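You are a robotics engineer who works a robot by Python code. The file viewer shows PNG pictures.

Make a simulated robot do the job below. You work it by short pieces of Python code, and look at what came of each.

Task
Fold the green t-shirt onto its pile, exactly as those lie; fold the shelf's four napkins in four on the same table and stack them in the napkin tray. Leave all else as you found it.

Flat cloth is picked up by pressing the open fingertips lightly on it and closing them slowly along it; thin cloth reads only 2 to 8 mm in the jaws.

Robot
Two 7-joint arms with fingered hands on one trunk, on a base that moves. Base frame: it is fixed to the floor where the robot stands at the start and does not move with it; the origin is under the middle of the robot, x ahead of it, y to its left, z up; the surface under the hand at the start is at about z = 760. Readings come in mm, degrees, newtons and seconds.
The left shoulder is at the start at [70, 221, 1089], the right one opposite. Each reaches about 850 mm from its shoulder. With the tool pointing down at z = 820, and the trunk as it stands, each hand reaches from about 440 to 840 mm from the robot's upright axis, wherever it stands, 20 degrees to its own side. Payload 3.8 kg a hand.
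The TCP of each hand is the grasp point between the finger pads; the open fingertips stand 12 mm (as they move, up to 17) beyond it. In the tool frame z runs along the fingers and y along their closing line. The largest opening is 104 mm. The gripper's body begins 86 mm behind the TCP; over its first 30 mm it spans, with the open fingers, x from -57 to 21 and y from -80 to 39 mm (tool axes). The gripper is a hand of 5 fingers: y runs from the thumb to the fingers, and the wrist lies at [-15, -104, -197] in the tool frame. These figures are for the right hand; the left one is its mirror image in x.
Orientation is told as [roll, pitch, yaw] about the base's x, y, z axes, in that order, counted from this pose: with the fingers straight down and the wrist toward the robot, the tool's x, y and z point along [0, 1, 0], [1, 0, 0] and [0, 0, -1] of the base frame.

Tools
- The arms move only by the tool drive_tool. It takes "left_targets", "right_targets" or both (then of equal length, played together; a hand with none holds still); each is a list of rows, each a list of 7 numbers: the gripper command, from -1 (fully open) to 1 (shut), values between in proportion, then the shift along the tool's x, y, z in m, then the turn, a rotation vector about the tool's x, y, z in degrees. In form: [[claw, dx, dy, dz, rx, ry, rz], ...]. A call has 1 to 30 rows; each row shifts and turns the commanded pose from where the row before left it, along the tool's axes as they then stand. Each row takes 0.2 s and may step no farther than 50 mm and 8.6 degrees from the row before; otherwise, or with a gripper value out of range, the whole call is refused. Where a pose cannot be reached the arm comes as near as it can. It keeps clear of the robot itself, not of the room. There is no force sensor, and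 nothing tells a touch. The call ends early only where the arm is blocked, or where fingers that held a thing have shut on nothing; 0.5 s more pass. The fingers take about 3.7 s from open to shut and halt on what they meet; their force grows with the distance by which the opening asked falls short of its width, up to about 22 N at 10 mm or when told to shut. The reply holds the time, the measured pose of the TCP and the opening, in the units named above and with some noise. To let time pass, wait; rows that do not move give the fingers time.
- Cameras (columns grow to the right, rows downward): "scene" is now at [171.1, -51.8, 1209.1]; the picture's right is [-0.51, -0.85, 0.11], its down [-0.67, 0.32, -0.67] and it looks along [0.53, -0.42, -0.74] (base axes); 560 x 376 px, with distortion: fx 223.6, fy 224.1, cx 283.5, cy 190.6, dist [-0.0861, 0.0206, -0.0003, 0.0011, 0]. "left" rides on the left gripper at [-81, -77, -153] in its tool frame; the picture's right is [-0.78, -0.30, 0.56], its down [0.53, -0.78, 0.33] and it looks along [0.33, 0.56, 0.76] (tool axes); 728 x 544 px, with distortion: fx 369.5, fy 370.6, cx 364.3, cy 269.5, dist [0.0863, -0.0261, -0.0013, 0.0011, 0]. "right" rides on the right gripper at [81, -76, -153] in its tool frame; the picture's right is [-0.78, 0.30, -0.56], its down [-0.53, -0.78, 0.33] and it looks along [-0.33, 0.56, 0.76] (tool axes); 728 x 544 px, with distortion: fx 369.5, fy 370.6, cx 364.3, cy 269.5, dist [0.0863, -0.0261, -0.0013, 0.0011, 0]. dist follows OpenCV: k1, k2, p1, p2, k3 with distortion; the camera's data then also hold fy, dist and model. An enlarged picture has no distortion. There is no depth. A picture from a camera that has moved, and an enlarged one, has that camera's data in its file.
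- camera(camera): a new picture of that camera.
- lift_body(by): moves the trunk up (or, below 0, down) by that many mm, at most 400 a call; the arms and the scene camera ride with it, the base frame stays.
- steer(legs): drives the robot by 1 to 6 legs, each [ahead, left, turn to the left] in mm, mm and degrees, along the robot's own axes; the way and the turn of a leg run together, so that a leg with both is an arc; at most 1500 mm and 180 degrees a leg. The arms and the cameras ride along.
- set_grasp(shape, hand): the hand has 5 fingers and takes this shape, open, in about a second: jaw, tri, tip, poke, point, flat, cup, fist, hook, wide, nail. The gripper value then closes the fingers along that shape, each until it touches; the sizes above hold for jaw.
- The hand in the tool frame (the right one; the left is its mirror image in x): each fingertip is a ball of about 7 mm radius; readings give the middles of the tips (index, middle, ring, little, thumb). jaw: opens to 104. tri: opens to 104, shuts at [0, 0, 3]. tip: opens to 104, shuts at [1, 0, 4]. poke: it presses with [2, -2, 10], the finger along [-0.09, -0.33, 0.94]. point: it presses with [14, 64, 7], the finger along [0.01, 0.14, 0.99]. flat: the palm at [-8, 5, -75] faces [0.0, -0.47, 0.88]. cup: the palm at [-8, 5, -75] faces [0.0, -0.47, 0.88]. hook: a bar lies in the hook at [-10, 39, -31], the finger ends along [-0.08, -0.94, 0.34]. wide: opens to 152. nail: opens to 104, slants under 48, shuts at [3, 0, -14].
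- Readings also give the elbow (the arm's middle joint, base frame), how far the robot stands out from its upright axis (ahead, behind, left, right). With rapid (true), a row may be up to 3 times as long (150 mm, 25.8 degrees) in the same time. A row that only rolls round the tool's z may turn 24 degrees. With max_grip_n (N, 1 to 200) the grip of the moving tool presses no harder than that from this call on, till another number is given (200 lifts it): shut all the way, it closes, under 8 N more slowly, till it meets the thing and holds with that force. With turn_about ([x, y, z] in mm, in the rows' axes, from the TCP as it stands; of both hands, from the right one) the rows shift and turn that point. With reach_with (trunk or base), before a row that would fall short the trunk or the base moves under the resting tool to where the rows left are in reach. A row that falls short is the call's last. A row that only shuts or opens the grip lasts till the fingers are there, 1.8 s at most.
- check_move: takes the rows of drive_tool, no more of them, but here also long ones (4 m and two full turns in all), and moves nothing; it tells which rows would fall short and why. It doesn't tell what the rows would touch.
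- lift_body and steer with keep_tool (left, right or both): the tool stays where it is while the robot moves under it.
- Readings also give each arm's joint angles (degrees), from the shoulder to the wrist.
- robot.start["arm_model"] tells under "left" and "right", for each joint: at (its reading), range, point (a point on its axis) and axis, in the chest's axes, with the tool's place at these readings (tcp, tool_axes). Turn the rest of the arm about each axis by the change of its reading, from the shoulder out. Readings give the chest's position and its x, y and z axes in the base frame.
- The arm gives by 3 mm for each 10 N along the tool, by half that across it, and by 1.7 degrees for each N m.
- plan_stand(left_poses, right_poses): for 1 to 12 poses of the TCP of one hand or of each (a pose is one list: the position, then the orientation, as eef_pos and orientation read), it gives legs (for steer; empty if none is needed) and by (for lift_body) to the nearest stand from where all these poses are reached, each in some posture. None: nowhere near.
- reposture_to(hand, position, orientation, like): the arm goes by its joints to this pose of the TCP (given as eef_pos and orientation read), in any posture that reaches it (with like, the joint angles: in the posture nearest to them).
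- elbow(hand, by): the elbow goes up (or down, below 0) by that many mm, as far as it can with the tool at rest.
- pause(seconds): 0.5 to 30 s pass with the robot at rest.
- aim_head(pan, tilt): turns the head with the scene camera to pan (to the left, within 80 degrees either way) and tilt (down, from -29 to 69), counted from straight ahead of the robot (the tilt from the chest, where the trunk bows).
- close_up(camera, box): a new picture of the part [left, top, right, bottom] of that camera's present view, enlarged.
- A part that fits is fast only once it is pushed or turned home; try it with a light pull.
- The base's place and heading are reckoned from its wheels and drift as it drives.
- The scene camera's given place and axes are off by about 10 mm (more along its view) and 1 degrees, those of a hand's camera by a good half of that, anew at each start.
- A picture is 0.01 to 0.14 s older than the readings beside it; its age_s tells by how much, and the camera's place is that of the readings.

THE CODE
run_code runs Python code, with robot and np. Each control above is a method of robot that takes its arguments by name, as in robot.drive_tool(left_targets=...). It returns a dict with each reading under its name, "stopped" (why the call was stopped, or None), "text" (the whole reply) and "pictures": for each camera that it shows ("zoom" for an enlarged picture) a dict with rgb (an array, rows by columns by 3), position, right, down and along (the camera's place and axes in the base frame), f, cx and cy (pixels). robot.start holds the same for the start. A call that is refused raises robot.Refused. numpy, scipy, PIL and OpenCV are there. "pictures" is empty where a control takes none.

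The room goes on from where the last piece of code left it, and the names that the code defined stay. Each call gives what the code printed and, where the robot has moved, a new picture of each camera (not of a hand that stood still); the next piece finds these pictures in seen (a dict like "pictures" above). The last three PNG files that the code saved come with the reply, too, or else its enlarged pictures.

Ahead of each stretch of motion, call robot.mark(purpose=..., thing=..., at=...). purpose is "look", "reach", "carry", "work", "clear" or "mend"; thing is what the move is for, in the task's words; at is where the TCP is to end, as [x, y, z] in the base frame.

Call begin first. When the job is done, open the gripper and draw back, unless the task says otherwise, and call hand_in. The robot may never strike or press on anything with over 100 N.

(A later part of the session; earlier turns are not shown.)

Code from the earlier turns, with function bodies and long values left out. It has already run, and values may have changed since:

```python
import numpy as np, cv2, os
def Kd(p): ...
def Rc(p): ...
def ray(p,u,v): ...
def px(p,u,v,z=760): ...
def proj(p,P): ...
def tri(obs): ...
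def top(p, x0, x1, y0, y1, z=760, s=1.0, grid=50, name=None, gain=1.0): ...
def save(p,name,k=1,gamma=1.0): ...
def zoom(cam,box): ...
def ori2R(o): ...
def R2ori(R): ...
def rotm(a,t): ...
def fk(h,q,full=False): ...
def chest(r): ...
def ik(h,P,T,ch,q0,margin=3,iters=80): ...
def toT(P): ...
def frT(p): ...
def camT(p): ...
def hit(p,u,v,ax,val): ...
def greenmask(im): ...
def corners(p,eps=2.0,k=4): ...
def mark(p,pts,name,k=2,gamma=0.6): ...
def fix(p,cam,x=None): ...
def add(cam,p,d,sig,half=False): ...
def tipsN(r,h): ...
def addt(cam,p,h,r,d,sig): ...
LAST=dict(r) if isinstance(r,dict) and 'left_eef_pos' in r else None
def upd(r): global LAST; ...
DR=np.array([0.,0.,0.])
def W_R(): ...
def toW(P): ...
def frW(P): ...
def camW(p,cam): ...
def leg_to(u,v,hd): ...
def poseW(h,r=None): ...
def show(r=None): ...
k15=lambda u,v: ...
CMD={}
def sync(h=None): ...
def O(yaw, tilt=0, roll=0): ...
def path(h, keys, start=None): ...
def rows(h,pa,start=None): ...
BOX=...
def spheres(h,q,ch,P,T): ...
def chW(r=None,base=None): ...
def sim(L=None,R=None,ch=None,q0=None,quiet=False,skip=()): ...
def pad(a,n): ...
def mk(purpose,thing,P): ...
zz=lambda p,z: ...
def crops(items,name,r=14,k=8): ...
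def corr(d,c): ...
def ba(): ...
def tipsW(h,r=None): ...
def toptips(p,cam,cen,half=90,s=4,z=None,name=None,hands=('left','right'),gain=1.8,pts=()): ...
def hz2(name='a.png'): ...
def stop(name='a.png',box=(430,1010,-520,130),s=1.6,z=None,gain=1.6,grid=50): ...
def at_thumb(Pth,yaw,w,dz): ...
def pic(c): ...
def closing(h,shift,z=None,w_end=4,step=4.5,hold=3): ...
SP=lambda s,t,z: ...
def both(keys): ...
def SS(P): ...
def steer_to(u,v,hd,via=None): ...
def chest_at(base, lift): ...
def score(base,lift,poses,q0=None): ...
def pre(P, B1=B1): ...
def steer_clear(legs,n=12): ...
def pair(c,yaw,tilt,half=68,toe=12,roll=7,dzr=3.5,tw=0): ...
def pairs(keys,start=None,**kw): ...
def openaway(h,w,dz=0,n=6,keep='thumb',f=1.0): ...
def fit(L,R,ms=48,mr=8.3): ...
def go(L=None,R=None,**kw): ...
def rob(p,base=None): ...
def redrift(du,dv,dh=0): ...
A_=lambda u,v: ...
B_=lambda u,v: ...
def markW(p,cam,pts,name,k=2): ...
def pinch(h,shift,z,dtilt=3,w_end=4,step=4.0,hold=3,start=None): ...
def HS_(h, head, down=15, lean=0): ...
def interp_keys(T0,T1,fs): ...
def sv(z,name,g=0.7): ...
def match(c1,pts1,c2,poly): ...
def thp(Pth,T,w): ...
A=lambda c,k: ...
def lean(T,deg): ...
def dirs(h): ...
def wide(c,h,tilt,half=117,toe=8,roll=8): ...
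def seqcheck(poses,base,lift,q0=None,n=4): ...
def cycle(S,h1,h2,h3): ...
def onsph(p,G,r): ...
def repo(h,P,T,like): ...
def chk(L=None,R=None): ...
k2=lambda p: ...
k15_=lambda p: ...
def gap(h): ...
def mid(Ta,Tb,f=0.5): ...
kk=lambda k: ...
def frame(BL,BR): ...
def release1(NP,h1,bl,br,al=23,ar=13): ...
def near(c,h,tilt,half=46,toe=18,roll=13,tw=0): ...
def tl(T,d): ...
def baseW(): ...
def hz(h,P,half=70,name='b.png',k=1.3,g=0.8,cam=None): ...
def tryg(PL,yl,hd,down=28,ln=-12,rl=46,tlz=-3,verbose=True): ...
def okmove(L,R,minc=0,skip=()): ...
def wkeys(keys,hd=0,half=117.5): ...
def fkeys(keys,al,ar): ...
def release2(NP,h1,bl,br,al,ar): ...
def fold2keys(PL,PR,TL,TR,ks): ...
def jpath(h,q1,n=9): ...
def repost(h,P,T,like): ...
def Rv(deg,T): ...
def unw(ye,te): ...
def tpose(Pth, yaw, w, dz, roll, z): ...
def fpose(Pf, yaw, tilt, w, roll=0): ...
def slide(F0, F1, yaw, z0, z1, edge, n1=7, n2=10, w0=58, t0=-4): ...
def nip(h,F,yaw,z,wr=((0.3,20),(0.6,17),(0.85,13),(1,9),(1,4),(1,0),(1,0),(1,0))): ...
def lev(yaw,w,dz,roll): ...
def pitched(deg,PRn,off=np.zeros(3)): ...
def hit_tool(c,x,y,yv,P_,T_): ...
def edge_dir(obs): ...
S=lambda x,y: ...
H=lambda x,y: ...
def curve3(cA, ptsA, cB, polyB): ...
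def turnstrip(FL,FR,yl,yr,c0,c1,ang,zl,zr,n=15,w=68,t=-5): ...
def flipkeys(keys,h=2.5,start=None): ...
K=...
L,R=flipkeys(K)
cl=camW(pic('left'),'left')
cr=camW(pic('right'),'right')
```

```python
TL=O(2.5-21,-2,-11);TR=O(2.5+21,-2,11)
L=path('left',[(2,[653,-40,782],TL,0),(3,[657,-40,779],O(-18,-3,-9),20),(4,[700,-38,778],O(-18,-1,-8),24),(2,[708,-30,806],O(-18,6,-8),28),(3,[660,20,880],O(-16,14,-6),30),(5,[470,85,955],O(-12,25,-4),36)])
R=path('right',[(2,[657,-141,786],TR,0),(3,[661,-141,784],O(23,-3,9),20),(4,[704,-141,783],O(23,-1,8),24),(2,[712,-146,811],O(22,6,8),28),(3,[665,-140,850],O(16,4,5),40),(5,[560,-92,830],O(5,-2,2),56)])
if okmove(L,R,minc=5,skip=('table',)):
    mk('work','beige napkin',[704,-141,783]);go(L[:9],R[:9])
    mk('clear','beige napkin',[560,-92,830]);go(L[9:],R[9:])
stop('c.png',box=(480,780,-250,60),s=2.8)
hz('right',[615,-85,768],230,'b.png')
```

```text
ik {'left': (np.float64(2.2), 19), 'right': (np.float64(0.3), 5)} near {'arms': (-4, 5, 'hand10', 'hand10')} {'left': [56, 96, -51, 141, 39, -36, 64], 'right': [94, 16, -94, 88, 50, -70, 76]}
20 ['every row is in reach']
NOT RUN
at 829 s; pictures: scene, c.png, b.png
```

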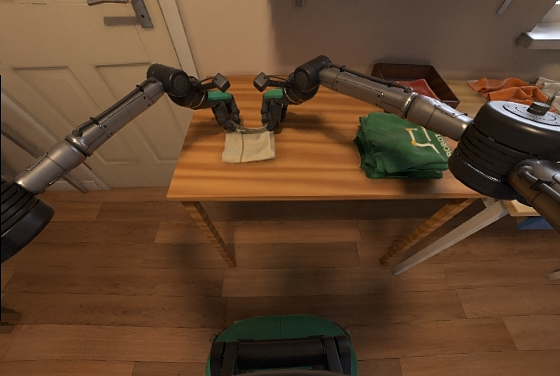

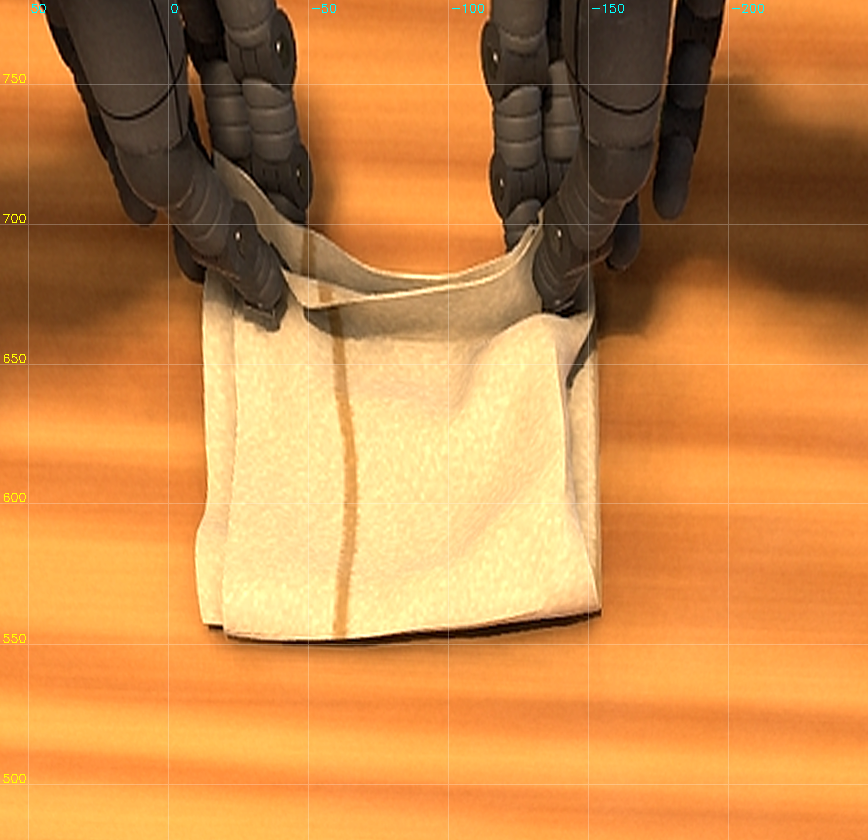

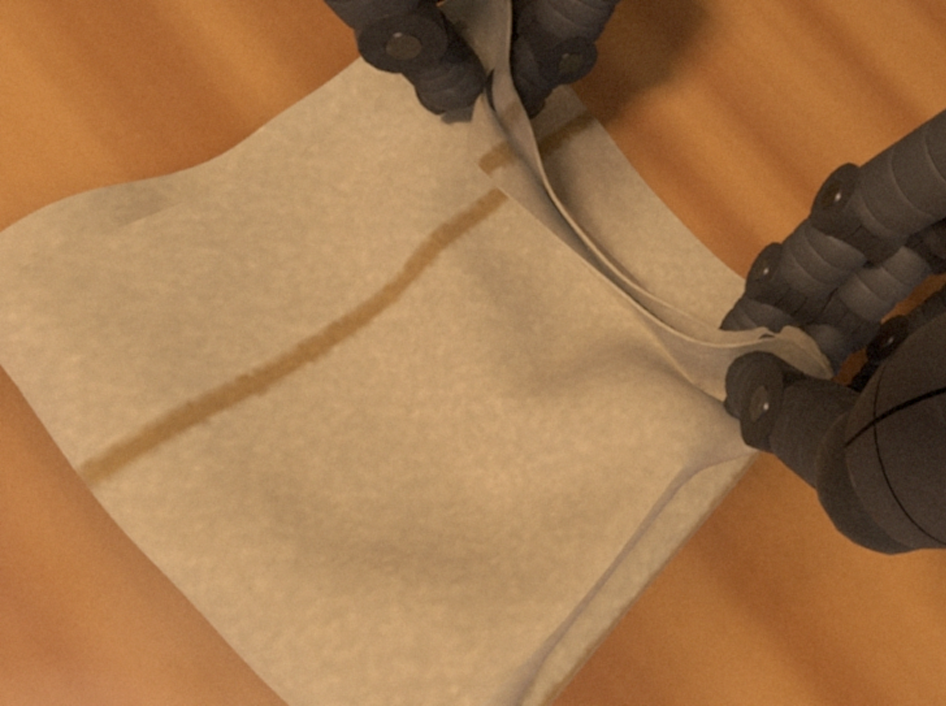

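```python
L=path('left',[(2,[653,-40,782],O(-20,-2,-12),0),(3,[657,-40,780],O(-21,-3,-11),20),(4,[700,-38,779],O(-21,-1,-11),24),(2,[708,-30,806],O(-20,6,-10),28),(3,[665,25,880],O(-17,14,-7),30),(5,[505,100,950],O(-10,22,-4),36)])
R=path('right',[(2,[657,-141,786],O(25,-2,12),0),(3,[661,-141,785],O(26,-3,11),20),(4,[704,-141,784],O(26,-1,11),24),(2,[712,-146,811],O(24,6,10),28),(3,[665,-140,850],O(17,4,6),40),(5,[560,-92,830],O(5,-2,2),56)])
if okmove(L,R,minc=5,skip=('table',)):
    mk('work','beige napkin',[704,-141,783]);go(L[:9],R[:9])
    mk('clear','beige napkin',[560,-92,830]);go(L[9:],R[9:])
    stop('c.png',box=(480,780,-250,60),s=2.8)
    hz('right',[615,-85,768],230,'b.png')
```

```text
ik {'left': (np.float64(0.2), 5), 'right': (np.float64(0.2), 8)} near {'arms': (18, 4, 'hand10', 'hand10')} {'left': [57, 89, -49, 133, 46, -41, 55], 'right': [94, 16, -95, 88, 50, -70, 76]}
19 ['every row is in reach']
left at [701.  -38.  779.3] off [1.  0.  0.3] 0.4 w 25.0
right at [ 705.5 -141.8  783.4] off [ 1.5 -0.8 -0.6] 0.4 w 23.4
left at [505.  100.9 951.1] off [0.  0.9 1.1] 0.2 w 36.0
right at [560.6 -92.4 829.9] off [ 0.6 -0.4 -0.1] 0.3 w 54.4
at 834 s; pictures: scene, right, left, c.png, b.png
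```

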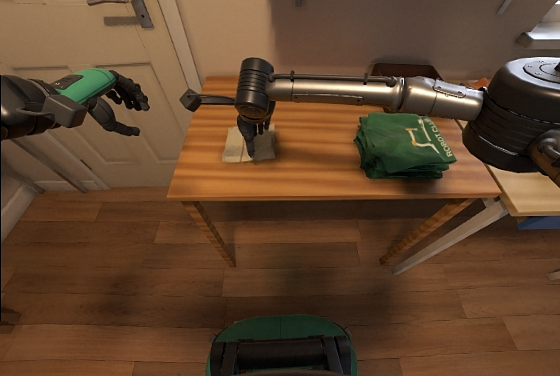

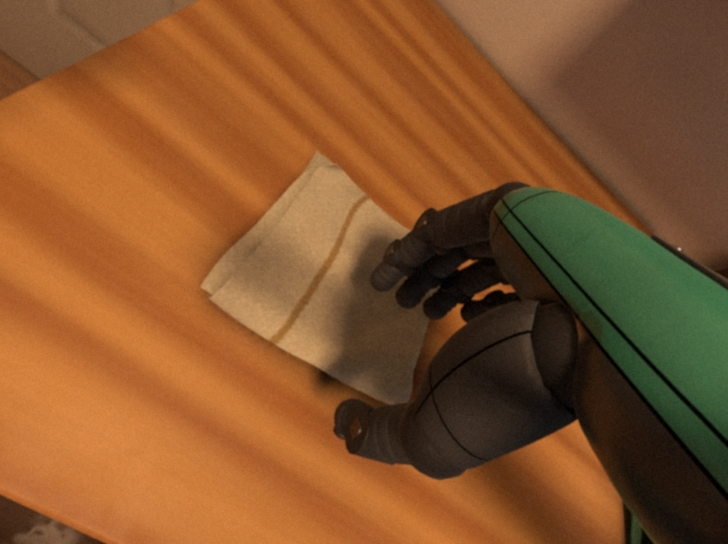

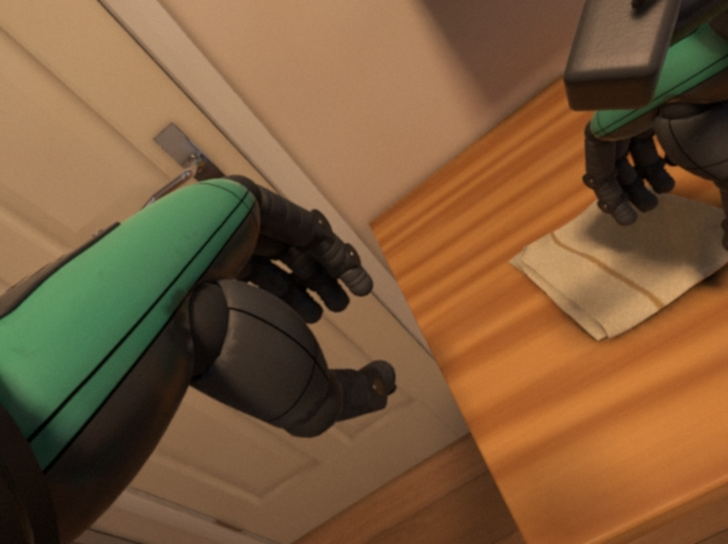

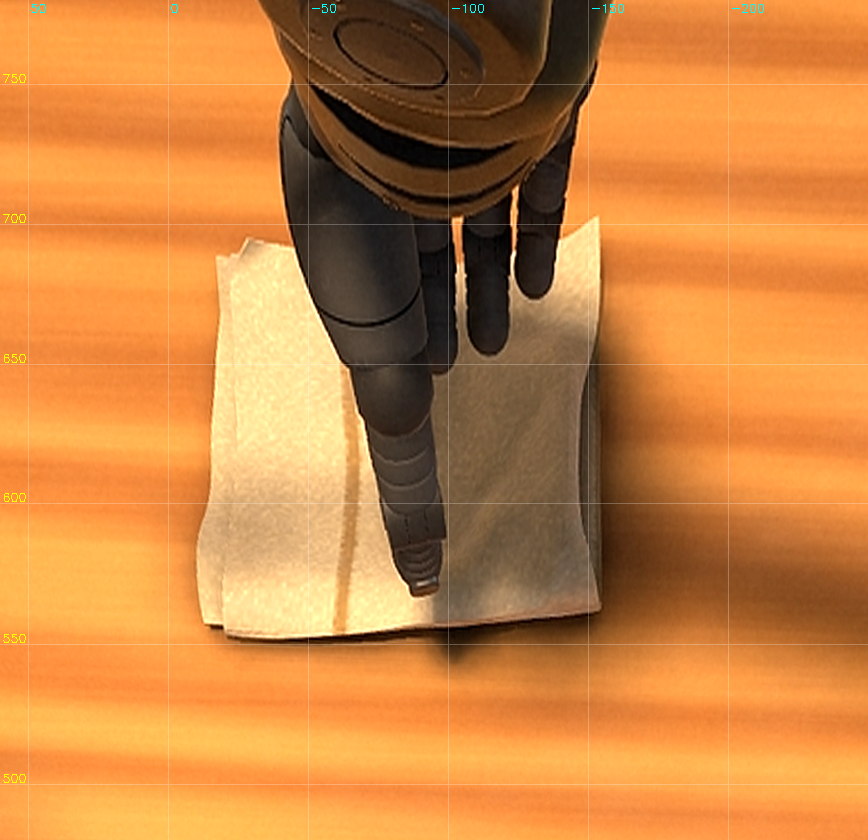

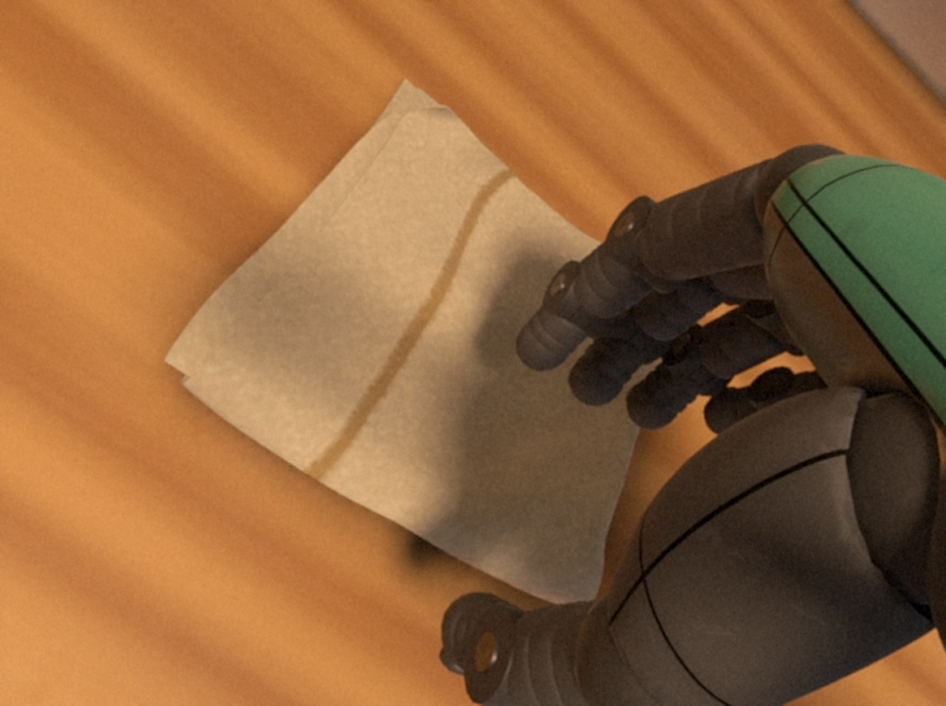

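```python
cr=camW(pic('right'),'right');cl=camW(pic('left'),'left')
print(tri([(cr,273,341),(cl,662,306)]),hit(cr,273,341,2,768),hit(cr,330,375,2,768),hit(cr,380,402,2,768),hit(cr,202,287,2,768))
F0=[579,-82];F1=[449,-82]
R=path('right',[(2,*fpose([581,-83,795],2,-4,58)),(2,*fpose([579,-82,772],1,-4,58))])
R+=slide(F0,F1,1,772,769.5,444,n1=7,n2=10)
if okmove(None,R,minc=5,skip=('table',)):
    mk('reach','beige napkin',R[3][0]);go(None,R[:4]);print(tipsW('right').round(1))
    mk('work','beige napkin',R[-1][0]);go(None,R[4:]);print(tipsW('right').round(1))
    stop('c.png',box=(380,680,-250,60),s=2.8)
    hz('right',poseW('right')[0],150,'b.png')
```

```text
(array([554.4, -64.8, 760.2]), [3.4, 3.4]) [554. -61. 768.] [ 556. -101.  768.] [ 559. -139.  768.] [558. -13. 768.]
ik {'left': (0, 0), 'right': (np.float64(0.2), 2)} near {} {'left': [56, 89, -48, 133, 47, -41, 54], 'right': [85, 6, -124, 109, -4, -103, 122]}
21 ['every row is in reach']
right at [543.7 -83.4 779.2] off [ 0.8 -0.7  0.5] 0.4 w 57.4
[[ 579.5  -77.   772.9]
 [ 579.   -93.4  772.7]
 [ 580.1 -110.8  777.4]
 [ 583.7 -125.5  789.3]
 [ 506.1  -83.7  778.6]]
right at [433.2 -83.  763.5] off [ 0.7 -0.7  1.2] 0.2 w 24.8
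[[ 452.6  -76.4  772.8]
 [ 454.5  -93.6  772.8]
 [ 448.7 -111.3  773.5]
 [ 440.2 -125.1  783.7]
 [ 420.5  -83.7  750. ]]
at 840 s; pictures: scene, right, c.png, b.png
```

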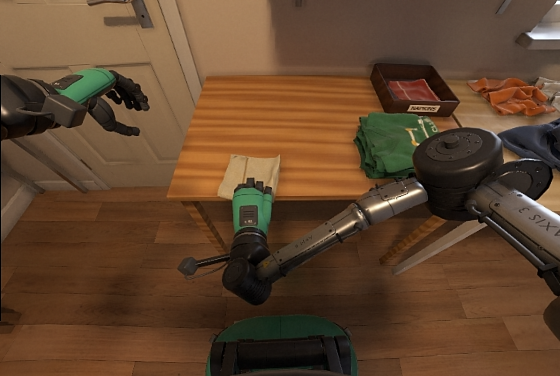

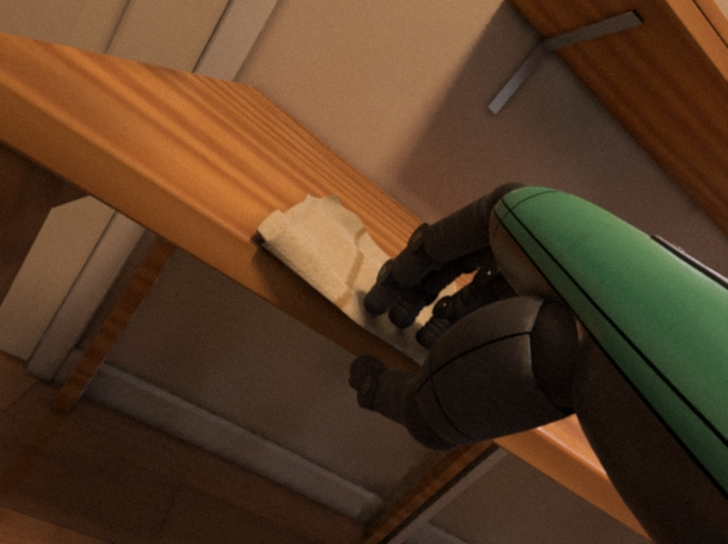

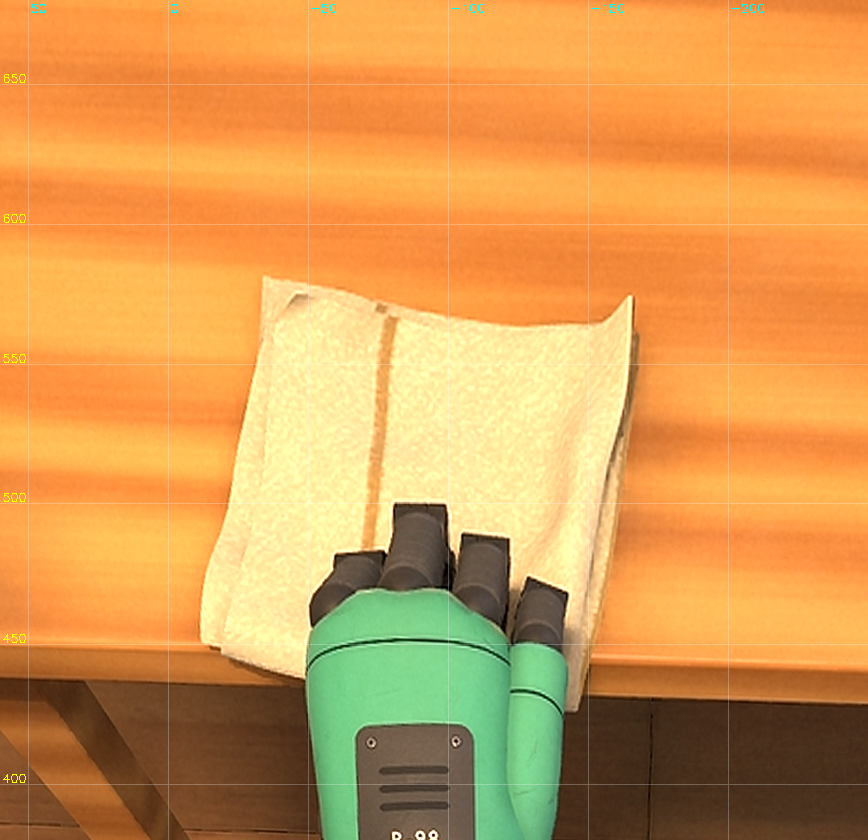

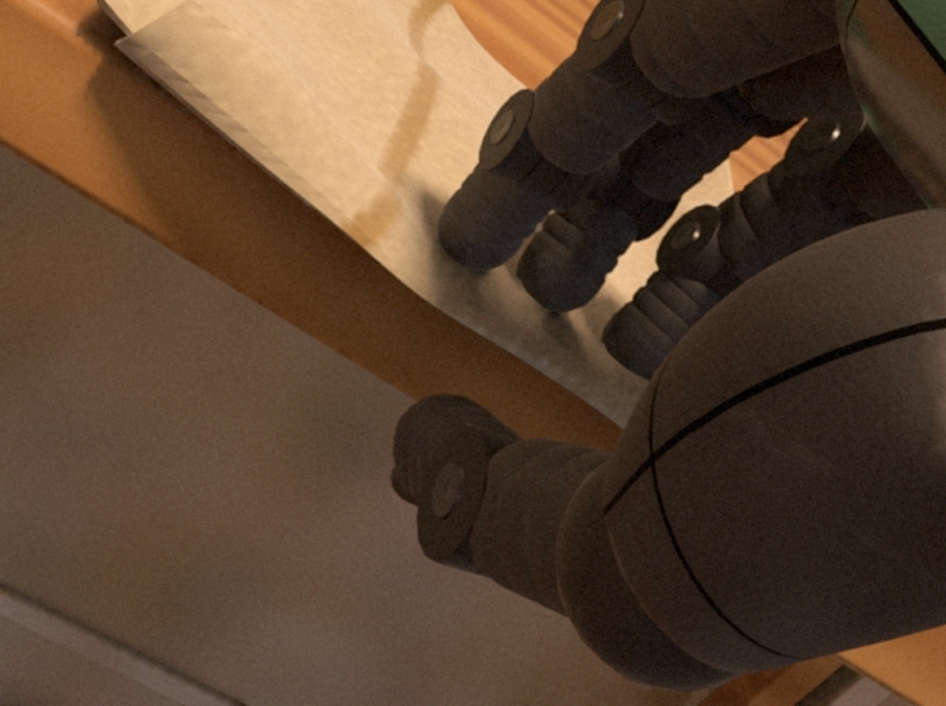

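```python
c=hz('right',poseW('right')[0],150,None)
for p in [(120,43),(355,245),(420,297),(520,355),(615,420)]: print(hit(c,p[0]/1.3,p[1]/1.3,2,766).round(1),hit(c,p[0]/1.3,p[1]/1.3,2,769).round(1))
print(proj(c,tipsW('right'))*1.3)
hz('left',[440,-85,768],90,'a.png')
```

```text
[456. -17. 766.] [448. -16. 769.]
[439. -59. 766.] [433. -57. 769.]
[436. -71. 766.] [429. -68. 769.]
[437. -90. 766.] [431. -87. 769.]
[ 435. -109.  766.] [ 429. -105.  769.]
[[467.16441057 226.37977042]
 [547.70400461 273.88746318]
 [637.7636814  343.32061382]
 [756.514702   371.79974366]
 [429.04537216 479.78798828]]
at 840 s; pictures: a.png
```

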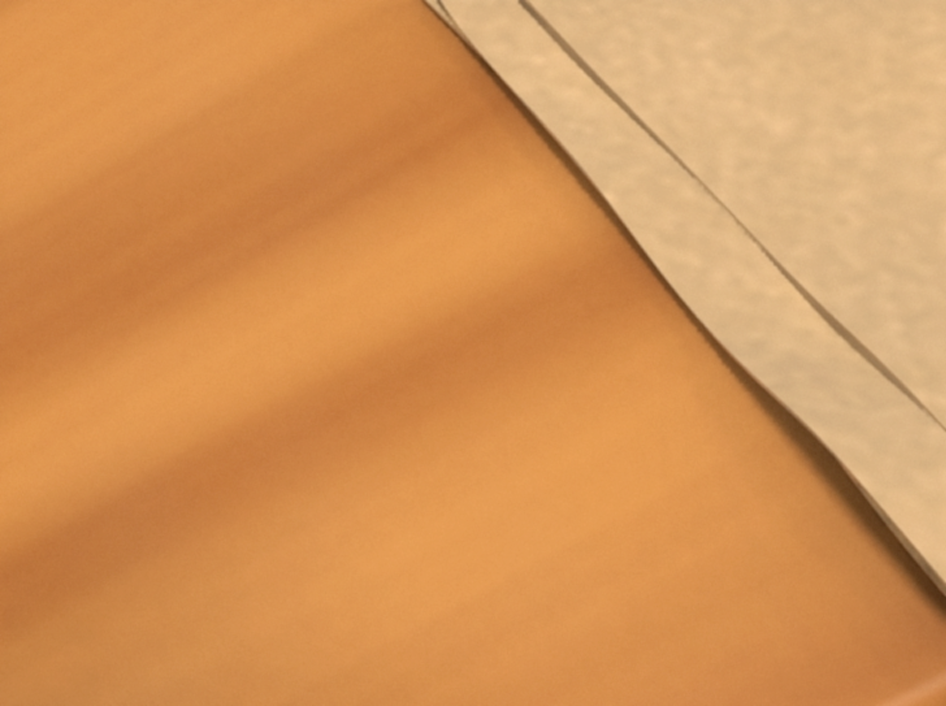

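```python
R=[fpose([451,-82,776],0,37,25),fpose([457,-83,777],-3,37,29),fpose([461,-84,774],-5,37,31),fpose([461,-84,769.5],-6,37,31),fpose([458,-84,769.5],-6,37,29),fpose([453,-83,769.5],-6,37,25),fpose([449,-83,769.5],-6,37,22)]
R+=nip('right',[449,-83],-6,769.5)
if okmove(None,R,minc=5,skip=('table',)):
    mk('reach','beige napkin',R[-1][0]);go(None,R);print(tipsW('right').round(1),gap('right'))
    stop('c.png',box=(380,680,-250,60),s=2.8)
    hz('right',poseW('right')[0],120,'b.png')
```

```text
ik {'left': (0, 0), 'right': (np.float64(0.2), 2)} near {} {'left': [56, 89, -48, 133, 47, -41, 54], 'right': [71, 6, -116, 102, -22, -112, 113]}
15 ['every row is in reach']
right at [432.1 -84.5 767.5] off [ 0.3 -0.3 -1. ] 0.2 w 2.6
[[ 444.3  -79.1  775.6]
 [ 439.   -96.7  770.1]
 [ 433.5 -113.2  772.2]
 [ 424.9 -126.3  782.3]
 [ 431.7  -82.1  764.8]] [16.9 17.2]
at 844 s; pictures: scene, right, c.png, b.png
```

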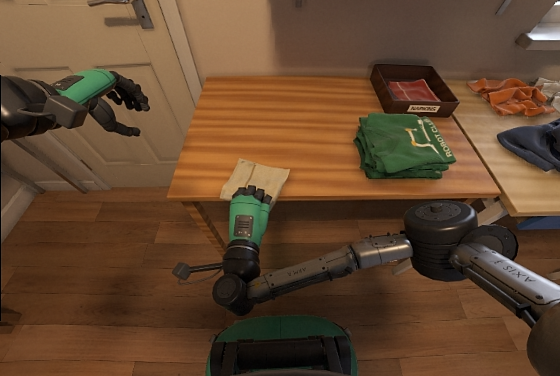

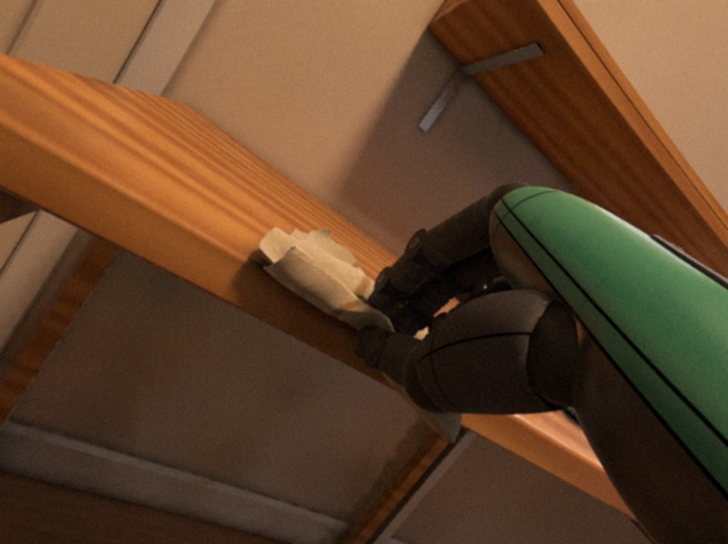

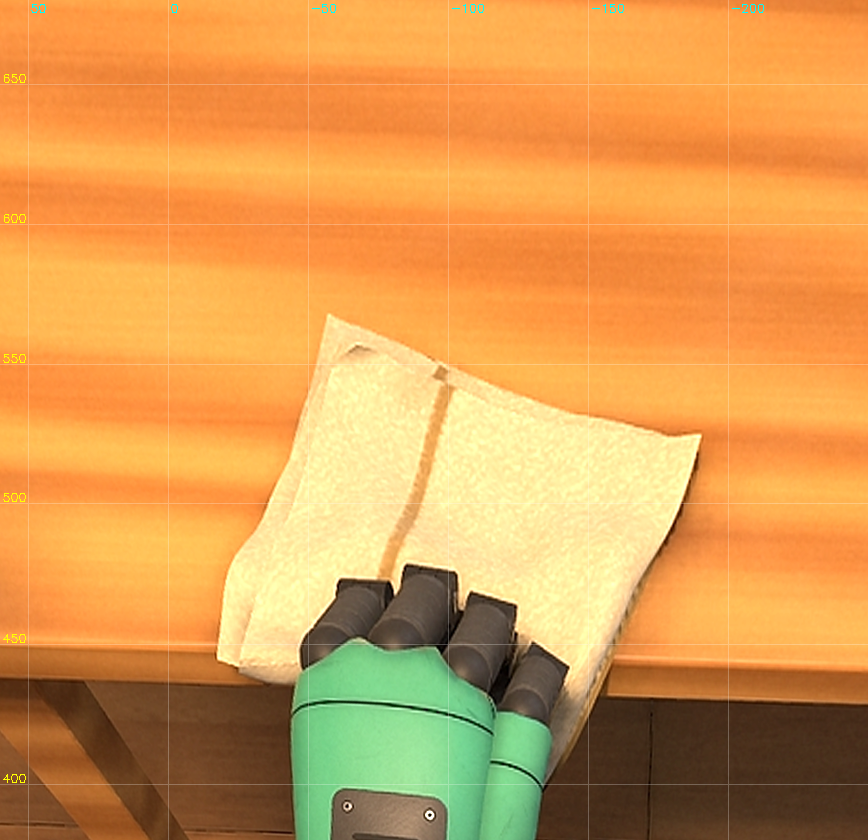

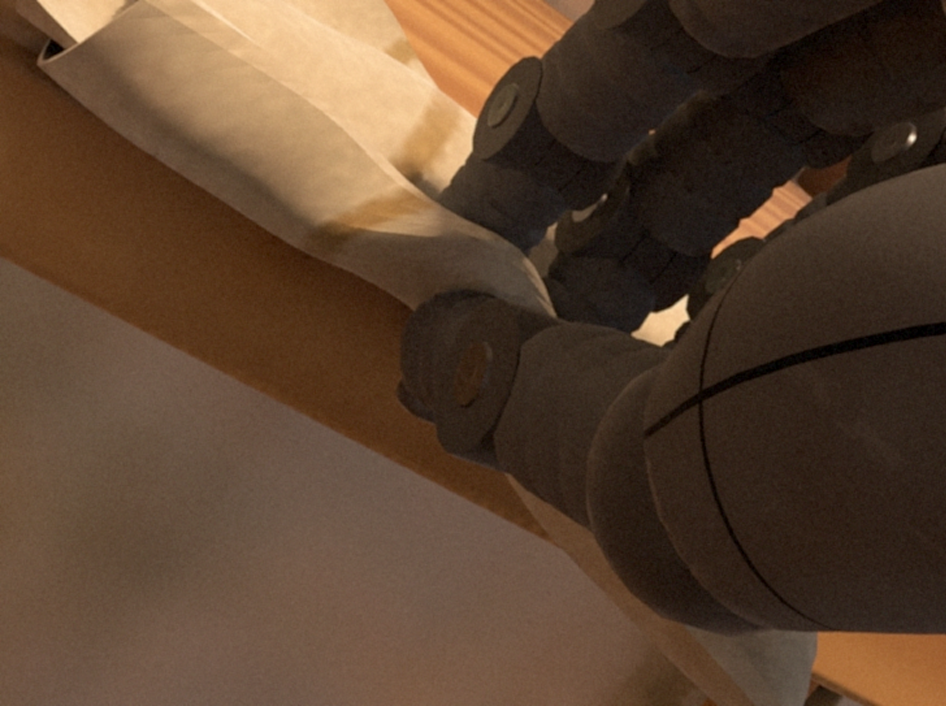

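```python
R=path('right',[(2,[440,-86,795],O(-8,41,0),0),(3,[478,-97,858],O(-10,27,0),0),(3,[515,-115,925],O(-9,13,0),0),(3,[525,-200,975],O(-3,6,0),0),(4,[521,-335,990],O(0,4,0),0)])
if okmove(None,R,minc=5,skip=('table',)):
    mk('carry','beige napkin',R[-1][0]);go(None,R);print(gap('right'))
    hz('scene' and 'right',poseW('right')[0]-[0,0,55],70,'a.png',cam='scene')
    hz('right',poseW('right')[0]-[0,0,40],200,'b.png')
```

```text
ik {'left': (0, 0), 'right': (np.float64(0.0), 14)} near {'arms': (32, 6, 'hand10', 'hand10')} {'left': [56, 89, -48, 133, 47, -41, 54], 'right': [65, 48, -37, 121, 47, -97, 47]}
15 ['every row is in reach']
right at [ 521.9 -335.8  989. ] off [ 0.9 -0.8 -1. ] 0.3 w 2.4
[16.3 17.6]
at 849 s; pictures: scene, right, a.png, b.png
```

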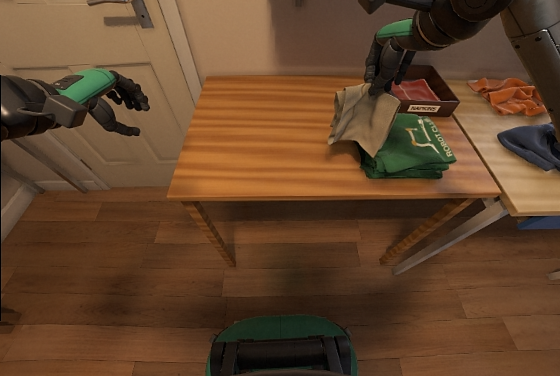

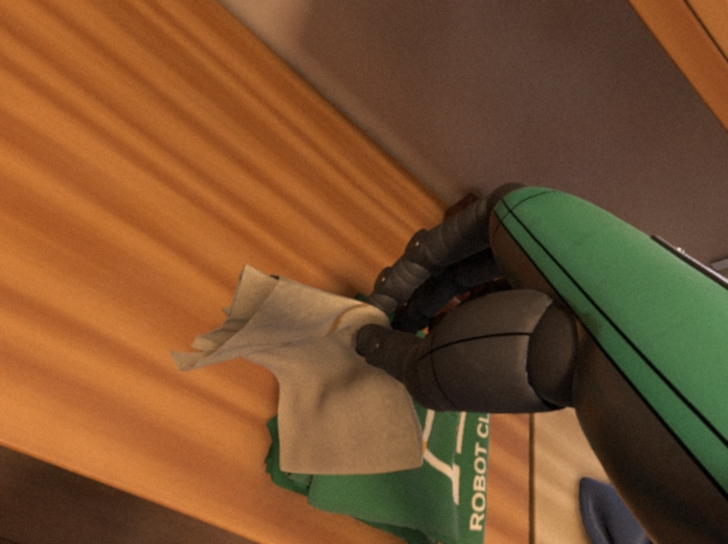

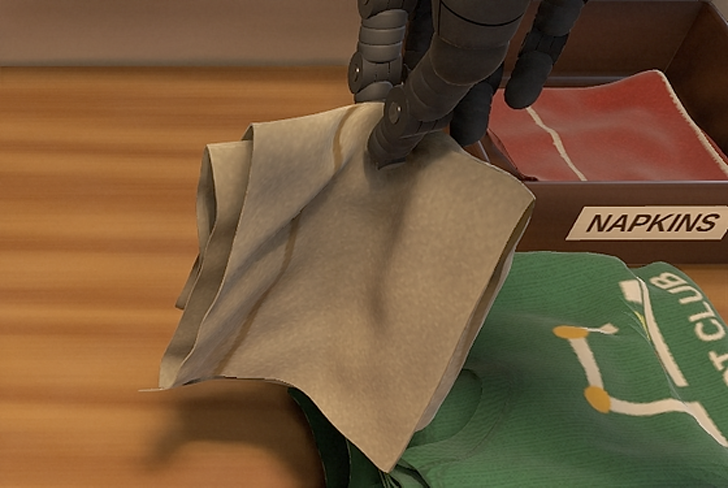

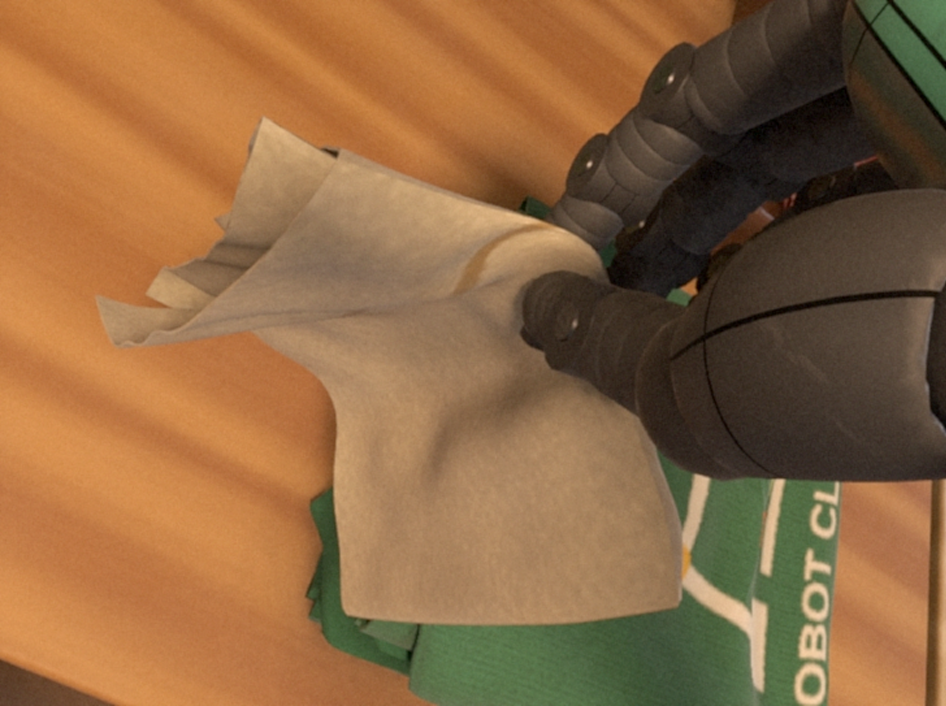

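```python
cs=hz('right',poseW('right')[0]-[0,0,55],70,None,cam='scene');ch=hz('right',poseW('right')[0]-[0,0,40],200,None)
P0=poseW('right')[0]
for n,a,b in [('TL',(252,124),(340,150)),('TL2',(207,145),(263,118)),('TR',(535,195),(681,598)),('BR',(388,470),(345,613)),('BL',(140,390),(97,296)),('BL3',(177,305),(218,222))]:
    p,e=tri([(cs,a[0]/1.3,a[1]/1.3),(ch,b[0]/1.3,b[1]/1.3)]);print(n,(p-P0).round(0),e)
print(BOX)
```

```text
TL [ 4. 55.  2.] [0.4, 0.4]
TL2 [ 7. 69. -8.] [0.3, 0.3]
TR [-38. -36.   0.] [0.7, 0.7]
BR [ -43.  -31. -136.] [0.2, 0.2]
BL [   3.   74. -128.] [0.5, 0.5]
BL3 [ 26.  59. -99.] [0.3, 0.3]
{'shelf': ([748, -995, 1097], [1005, -120, 1118]), 'sideL': ([756, -137, 1097], [1005, -119, 1168]), 'sideR': ([755, -1000, 1095], [1005, -965, 1167]), 'wall': ([998, -3000, 0], [1100, 2000, 2500]), 'table': ([447, -2000, 700], [995, 119, 759.5]), 'brk': ([850, -240, 1075], [1005, -205, 1097]), 'pile': ([465, -602, 754], [682, -372, 835]), 'trayF': ([753, -740, 754], [764, -505, 814]), 'trayL': ([753, -516, 754], [985, -503, 814]), 'trayR': ([753, -742, 754], [985, -729, 814]), 'trayB': ([972, -740, 754], [987, -505, 814]), 'lip': ([746, -995, 1097], [758, -120, 1136])}
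at 850 s; pictures: 1504_zoom.png, 1506_zoom.png
```

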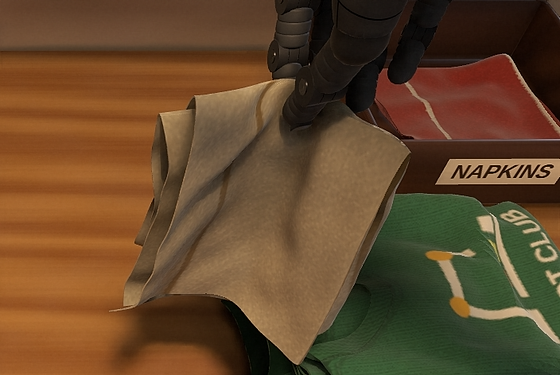

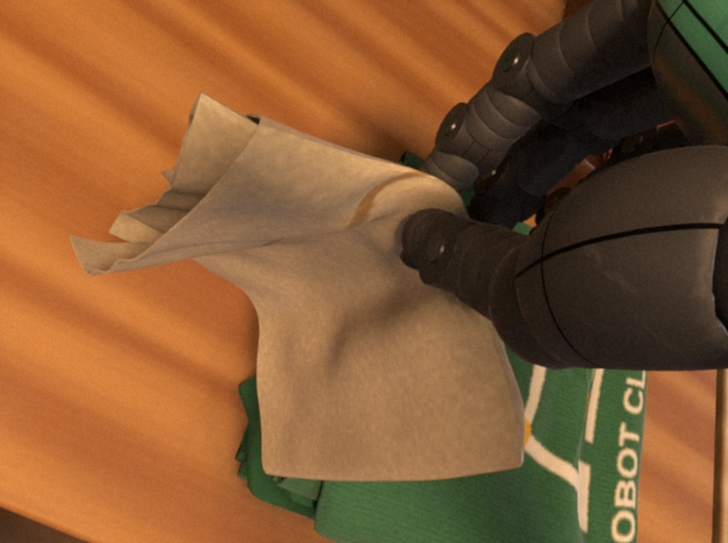

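```python
steer_clear([(160,-440,0)])
mk('carry','beige napkin',[695,-632,990]);steer_to(160,-440,0)
print(CMD['right'][0],gap('right'))
r=upd(robot.aim_head(pan=-15,tilt=36))
```

```text
{'shelf': (0, 'hand3', np.float64(1.0)), 'lip': (-2, 'hand3', np.float64(1.0))}
base [ 1.645e+02 -4.432e+02 -4.000e-01] {'left': [0.3, 1.8, 1.0], 'right': [-1.0, 0.4, -0.4]}
[ 699.53496475 -635.88975374  990.        ] [16.3 17.6]
at 854 s; pictures: scene, right, left
```

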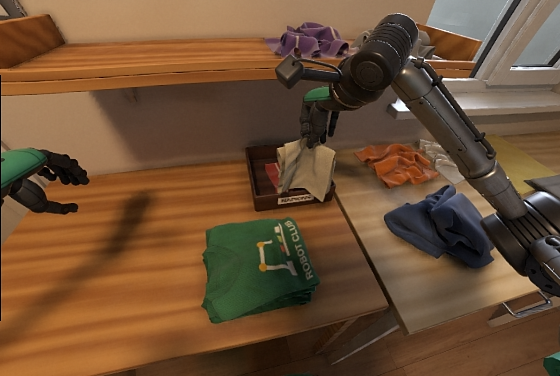

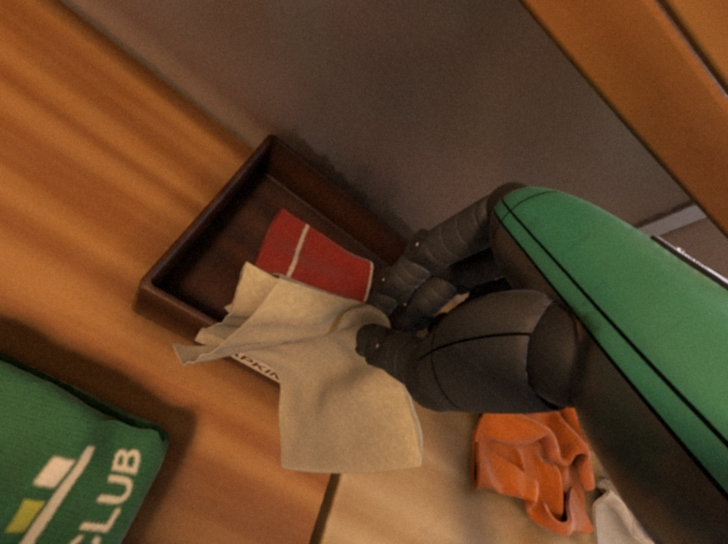

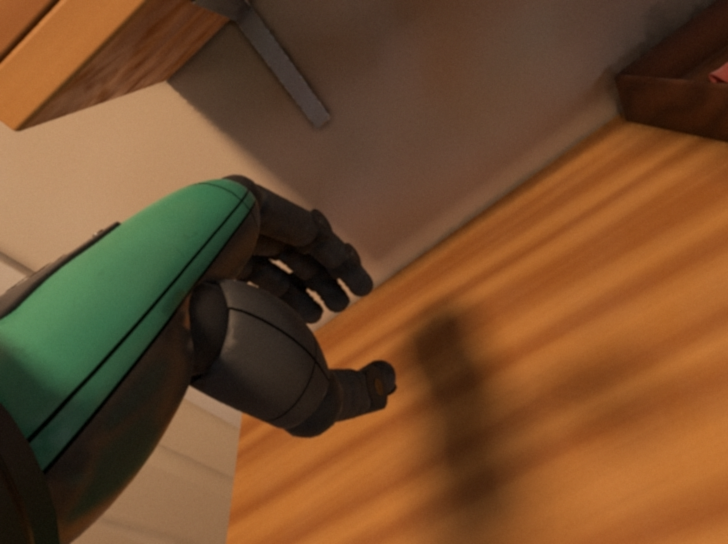

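```python
print(LAST['text'][:600] if 'text' in LAST else '')
ch=hz('right',[860,-600,790],170,'b.png',g=0.6);cs=hz('right',[860,-620,800],65,'a.png',g=0.6,cam='scene')
pts=[[753,-503,814],[985,-503,814],[985,-740,814],[753,-740,814],[764,-516,814],[974,-516,814],[974,-728,814],[764,-728,814]]
print((proj(ch,pts)*1.3).round());print((proj(cs,pts)*1.3).round())
```

```text
time_s: 853.8
left_eef_pos: [594.3, -410.4, 951.0]
left_orientation: [-4.1, -21.9, -28.1]
left_width: 36.0
left_shape: jaw
left_fingertips: [[-6.0, 25.0, 4.3], [10.5, 24.7, 4.0], [27.5, 25.1, 0.1], [42.9, 26.9, -12.4], [0.4, -24.3, 2.6]]
left_joint angles: [55.7, 89.0, -47.9, 133.0, 46.7, -40.9, 54.2]
left_elbow: [276.9, -30.1, 1104.0]
right_eef_pos: [475.8, -830.6, 989.4]
right_orientation: [0.0, -3.7, -17.8]
right_width: 2.4
right_shape: jaw
right_fingertips: [[6.1, 15.4, 2.5], [-11.4, 7.6, 4.1], [-28.1, 5.9, 1.6], [-42.3, 8.8, -12.2], [3.8, -0.7, 1.1]]
right_joint angles: [63.4, 46.2, -34.5
[[ 49. 397.]
 [406. -18.]
 [834. 306.]
 [712. 757.]
 [117. 393.]
 [422.  17.]
 [811. 308.]
 [693. 713.]]
[[183. 401.]
 [125. 124.]
 [502.  85.]
 [648. 328.]
 [207. 380.]
 [150. 132.]
 [489.  96.]
 [618. 317.]]
at 854 s; pictures: b.png, a.png
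```

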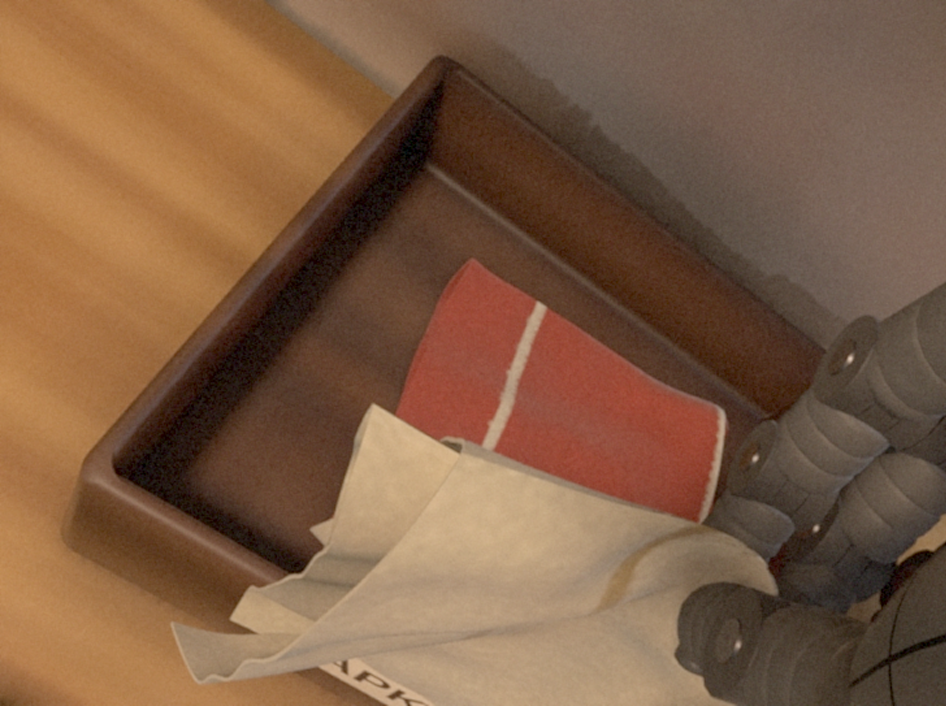

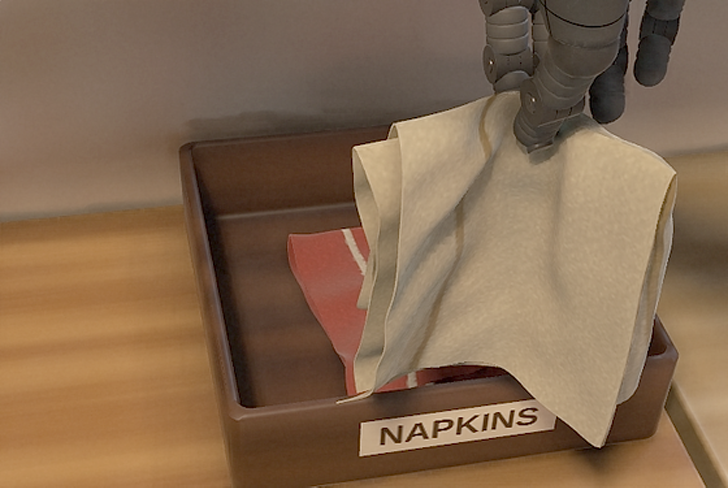

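```python
def T2(a,b): return tri([(cs,a[0]/1.3,a[1]/1.3),(ch,b[0]/1.3,b[1]/1.3)])
for n,a,b in [('FLin',(243,407),(116,470)),('BLin',(193,148),(445,68)),('redBL',(289,235),(472,260)),('redstripe',(346,229),(541,305)),('floorBL',(214,218),(430,165))]: print(n,T2(a,b))
print(hit(ch,116/1.3,470/1.3,2,814),hit(ch,445/1.3,68/1.3,2,814),hit(cs,243/1.3,407/1.3,2,814),hit(cs,193/1.3,148/1.3,2,814),hit(cs,668/1.3,352/1.3,2,814))
print('red BR',hit(ch,722/1.3,407/1.3,2,775),hit(ch,705/1.3,520/1.3,2,772))
print(DR,baseW())
```

```text
FLin (array([ 742.8, -529. ,  814.5]), [0.7, 0.7])
BLin (array([ 951.9, -536.6,  816.9]), [2.2, 2.2])
redBL (array([ 916.9, -586.8,  770.6]), [0.8, 0.8])
redstripe (array([ 922.4, -623.1,  765. ]), [0.9, 0.9])
floorBL (array([ 968.9, -549.8,  749. ]), [0.0, 0.0])
[ 743. -528.  814.] [ 957. -535.  814.] [ 743. -530.  814.] [ 953. -538.  814.] [ 735. -743.  814.]
red BR [ 925. -718.  775.] [ 867. -729.  772.]
[-6. 12.  0.] [ 1.64409474e+02 -4.43179977e+02 -4.00000000e-01]
at 854 s; pictures: none, as the robot has not moved
```

```python
cS=camW(pic('scene'),'scene');cR=camW(pic('right'),'right');cL=camW(pic('left'),'left')
print('shelf lower edges from right cam',[hit(cR,*p,2,1097).round() for p in [(520,3),(620,128),(725,262),(660,3),(725,68)]])
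print('from left cam',[hit(cL,*p,2,1097).round() for p in [(17,129),(222,5),(2,105)]])
c2=hz('right',[740,-560,1110],110,'a.png',g=0.7,cam='scene')
P,T=poseW('right')
for q in [[0,39,-86],[0,39,-116],[-20,30,-130],[-20,20,-145]]: print((P+T@np.array(q)).round())
print(LAST['text'][600:1500])
```

```text
shelf lower edges from right cam [array([ 770., -592., 1097.]), array([ 761., -646., 1097.]), array([ 740., -706., 1097.]), array([1374., -880., 1097.]), array([ 2097., -1493.,  1097.])]
from left cam [array([ 739., -141., 1097.]), array([ 880., -237., 1097.]), array([ 702., -163., 1097.])]
[ 732. -636. 1078.]
[ 730. -636. 1108.]
[ 720. -656. 1121.]
[ 709. -656. 1135.]
, 120.4, 45.2, -98.3, 45.1]
right_elbow: [132.1, -964.0, 998.9]
trunk travel left (down, up): [-191.0, 266.0]
robot x, y, heading: [24.8, -485.4, -18.0]
stands out: [580.0, 360.0, 580.0, 500.0]
chest position: [49.3, -494.8, 1116.2]
chest axes: [[0.9343, -0.3051, -0.1845], [0.3104, 0.9506, 0.0], [0.1754, -0.0573, 0.9828]]
head pan, tilt: [-15.0, 36.0]
at 854 s; pictures: a.png
```

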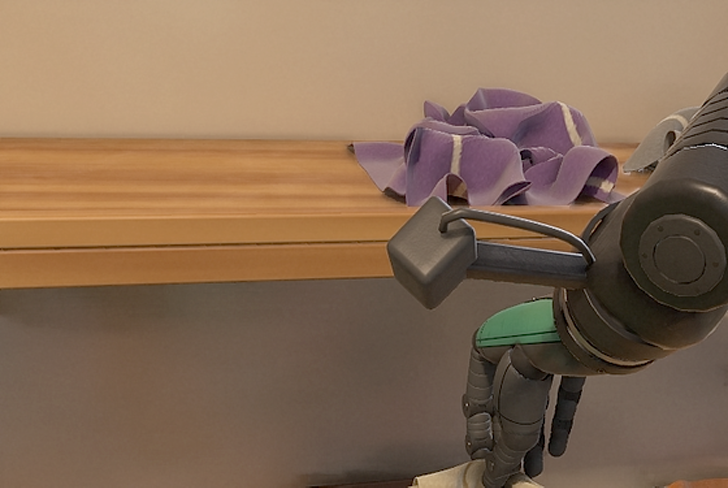

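```python
print([hit(c2,x/1.3,y/1.3,2,1136).round() for x,y in [(0,221),(200,218),(380,213)]],[hit(c2,x/1.3,y/1.3,2,1097).round() for x,y in [(0,288),(200,283),(380,277)]])
```

```text
[array([ 720., -389., 1136.]), array([ 718., -474., 1136.]), array([ 719., -561., 1136.])] [array([ 753., -371., 1097.]), array([ 748., -469., 1097.]), array([ 746., -567., 1097.])]
at 854 s; pictures: none, as the robot has not moved
```

```python
pb=frW([743,-529.5,814]);DR[2]+=2.0;d=np.array([764,-516,814])-toW(pb);DR[0]+=d[0];DR[1]+=d[1];sync();CMD['right'][2]=0
print(DR,baseW(),poseW('right')[0],poseW('left')[0])
ch=hz('right',[860,-600,790],170,None);cR=camW(pic('right'),'right')
print('tray BL',hit(cR,273,140,2,814),'red',hit(cR,284,209,2,771),hit(cR,374,263,2,774),hit(cR,367,303,2,772),hit(cR,256,262,2,769))
stop('c.png',box=(430,1010,-800,-300),s=1.5)
```

```text
[-3.4418069 -0.9695902  2.       ] [ 182.74940988 -449.92507885    1.6       ] [ 723.41520297 -623.8346536   989.4       ] [ 694.09226152 -188.23110092  951.        ]
tray BL [ 978. -515.  814.] red [ 941. -568.  771.] [ 953. -703.  774.] [ 894. -714.  772.] [ 858. -574.  769.]
at 854 s; pictures: c.png
```

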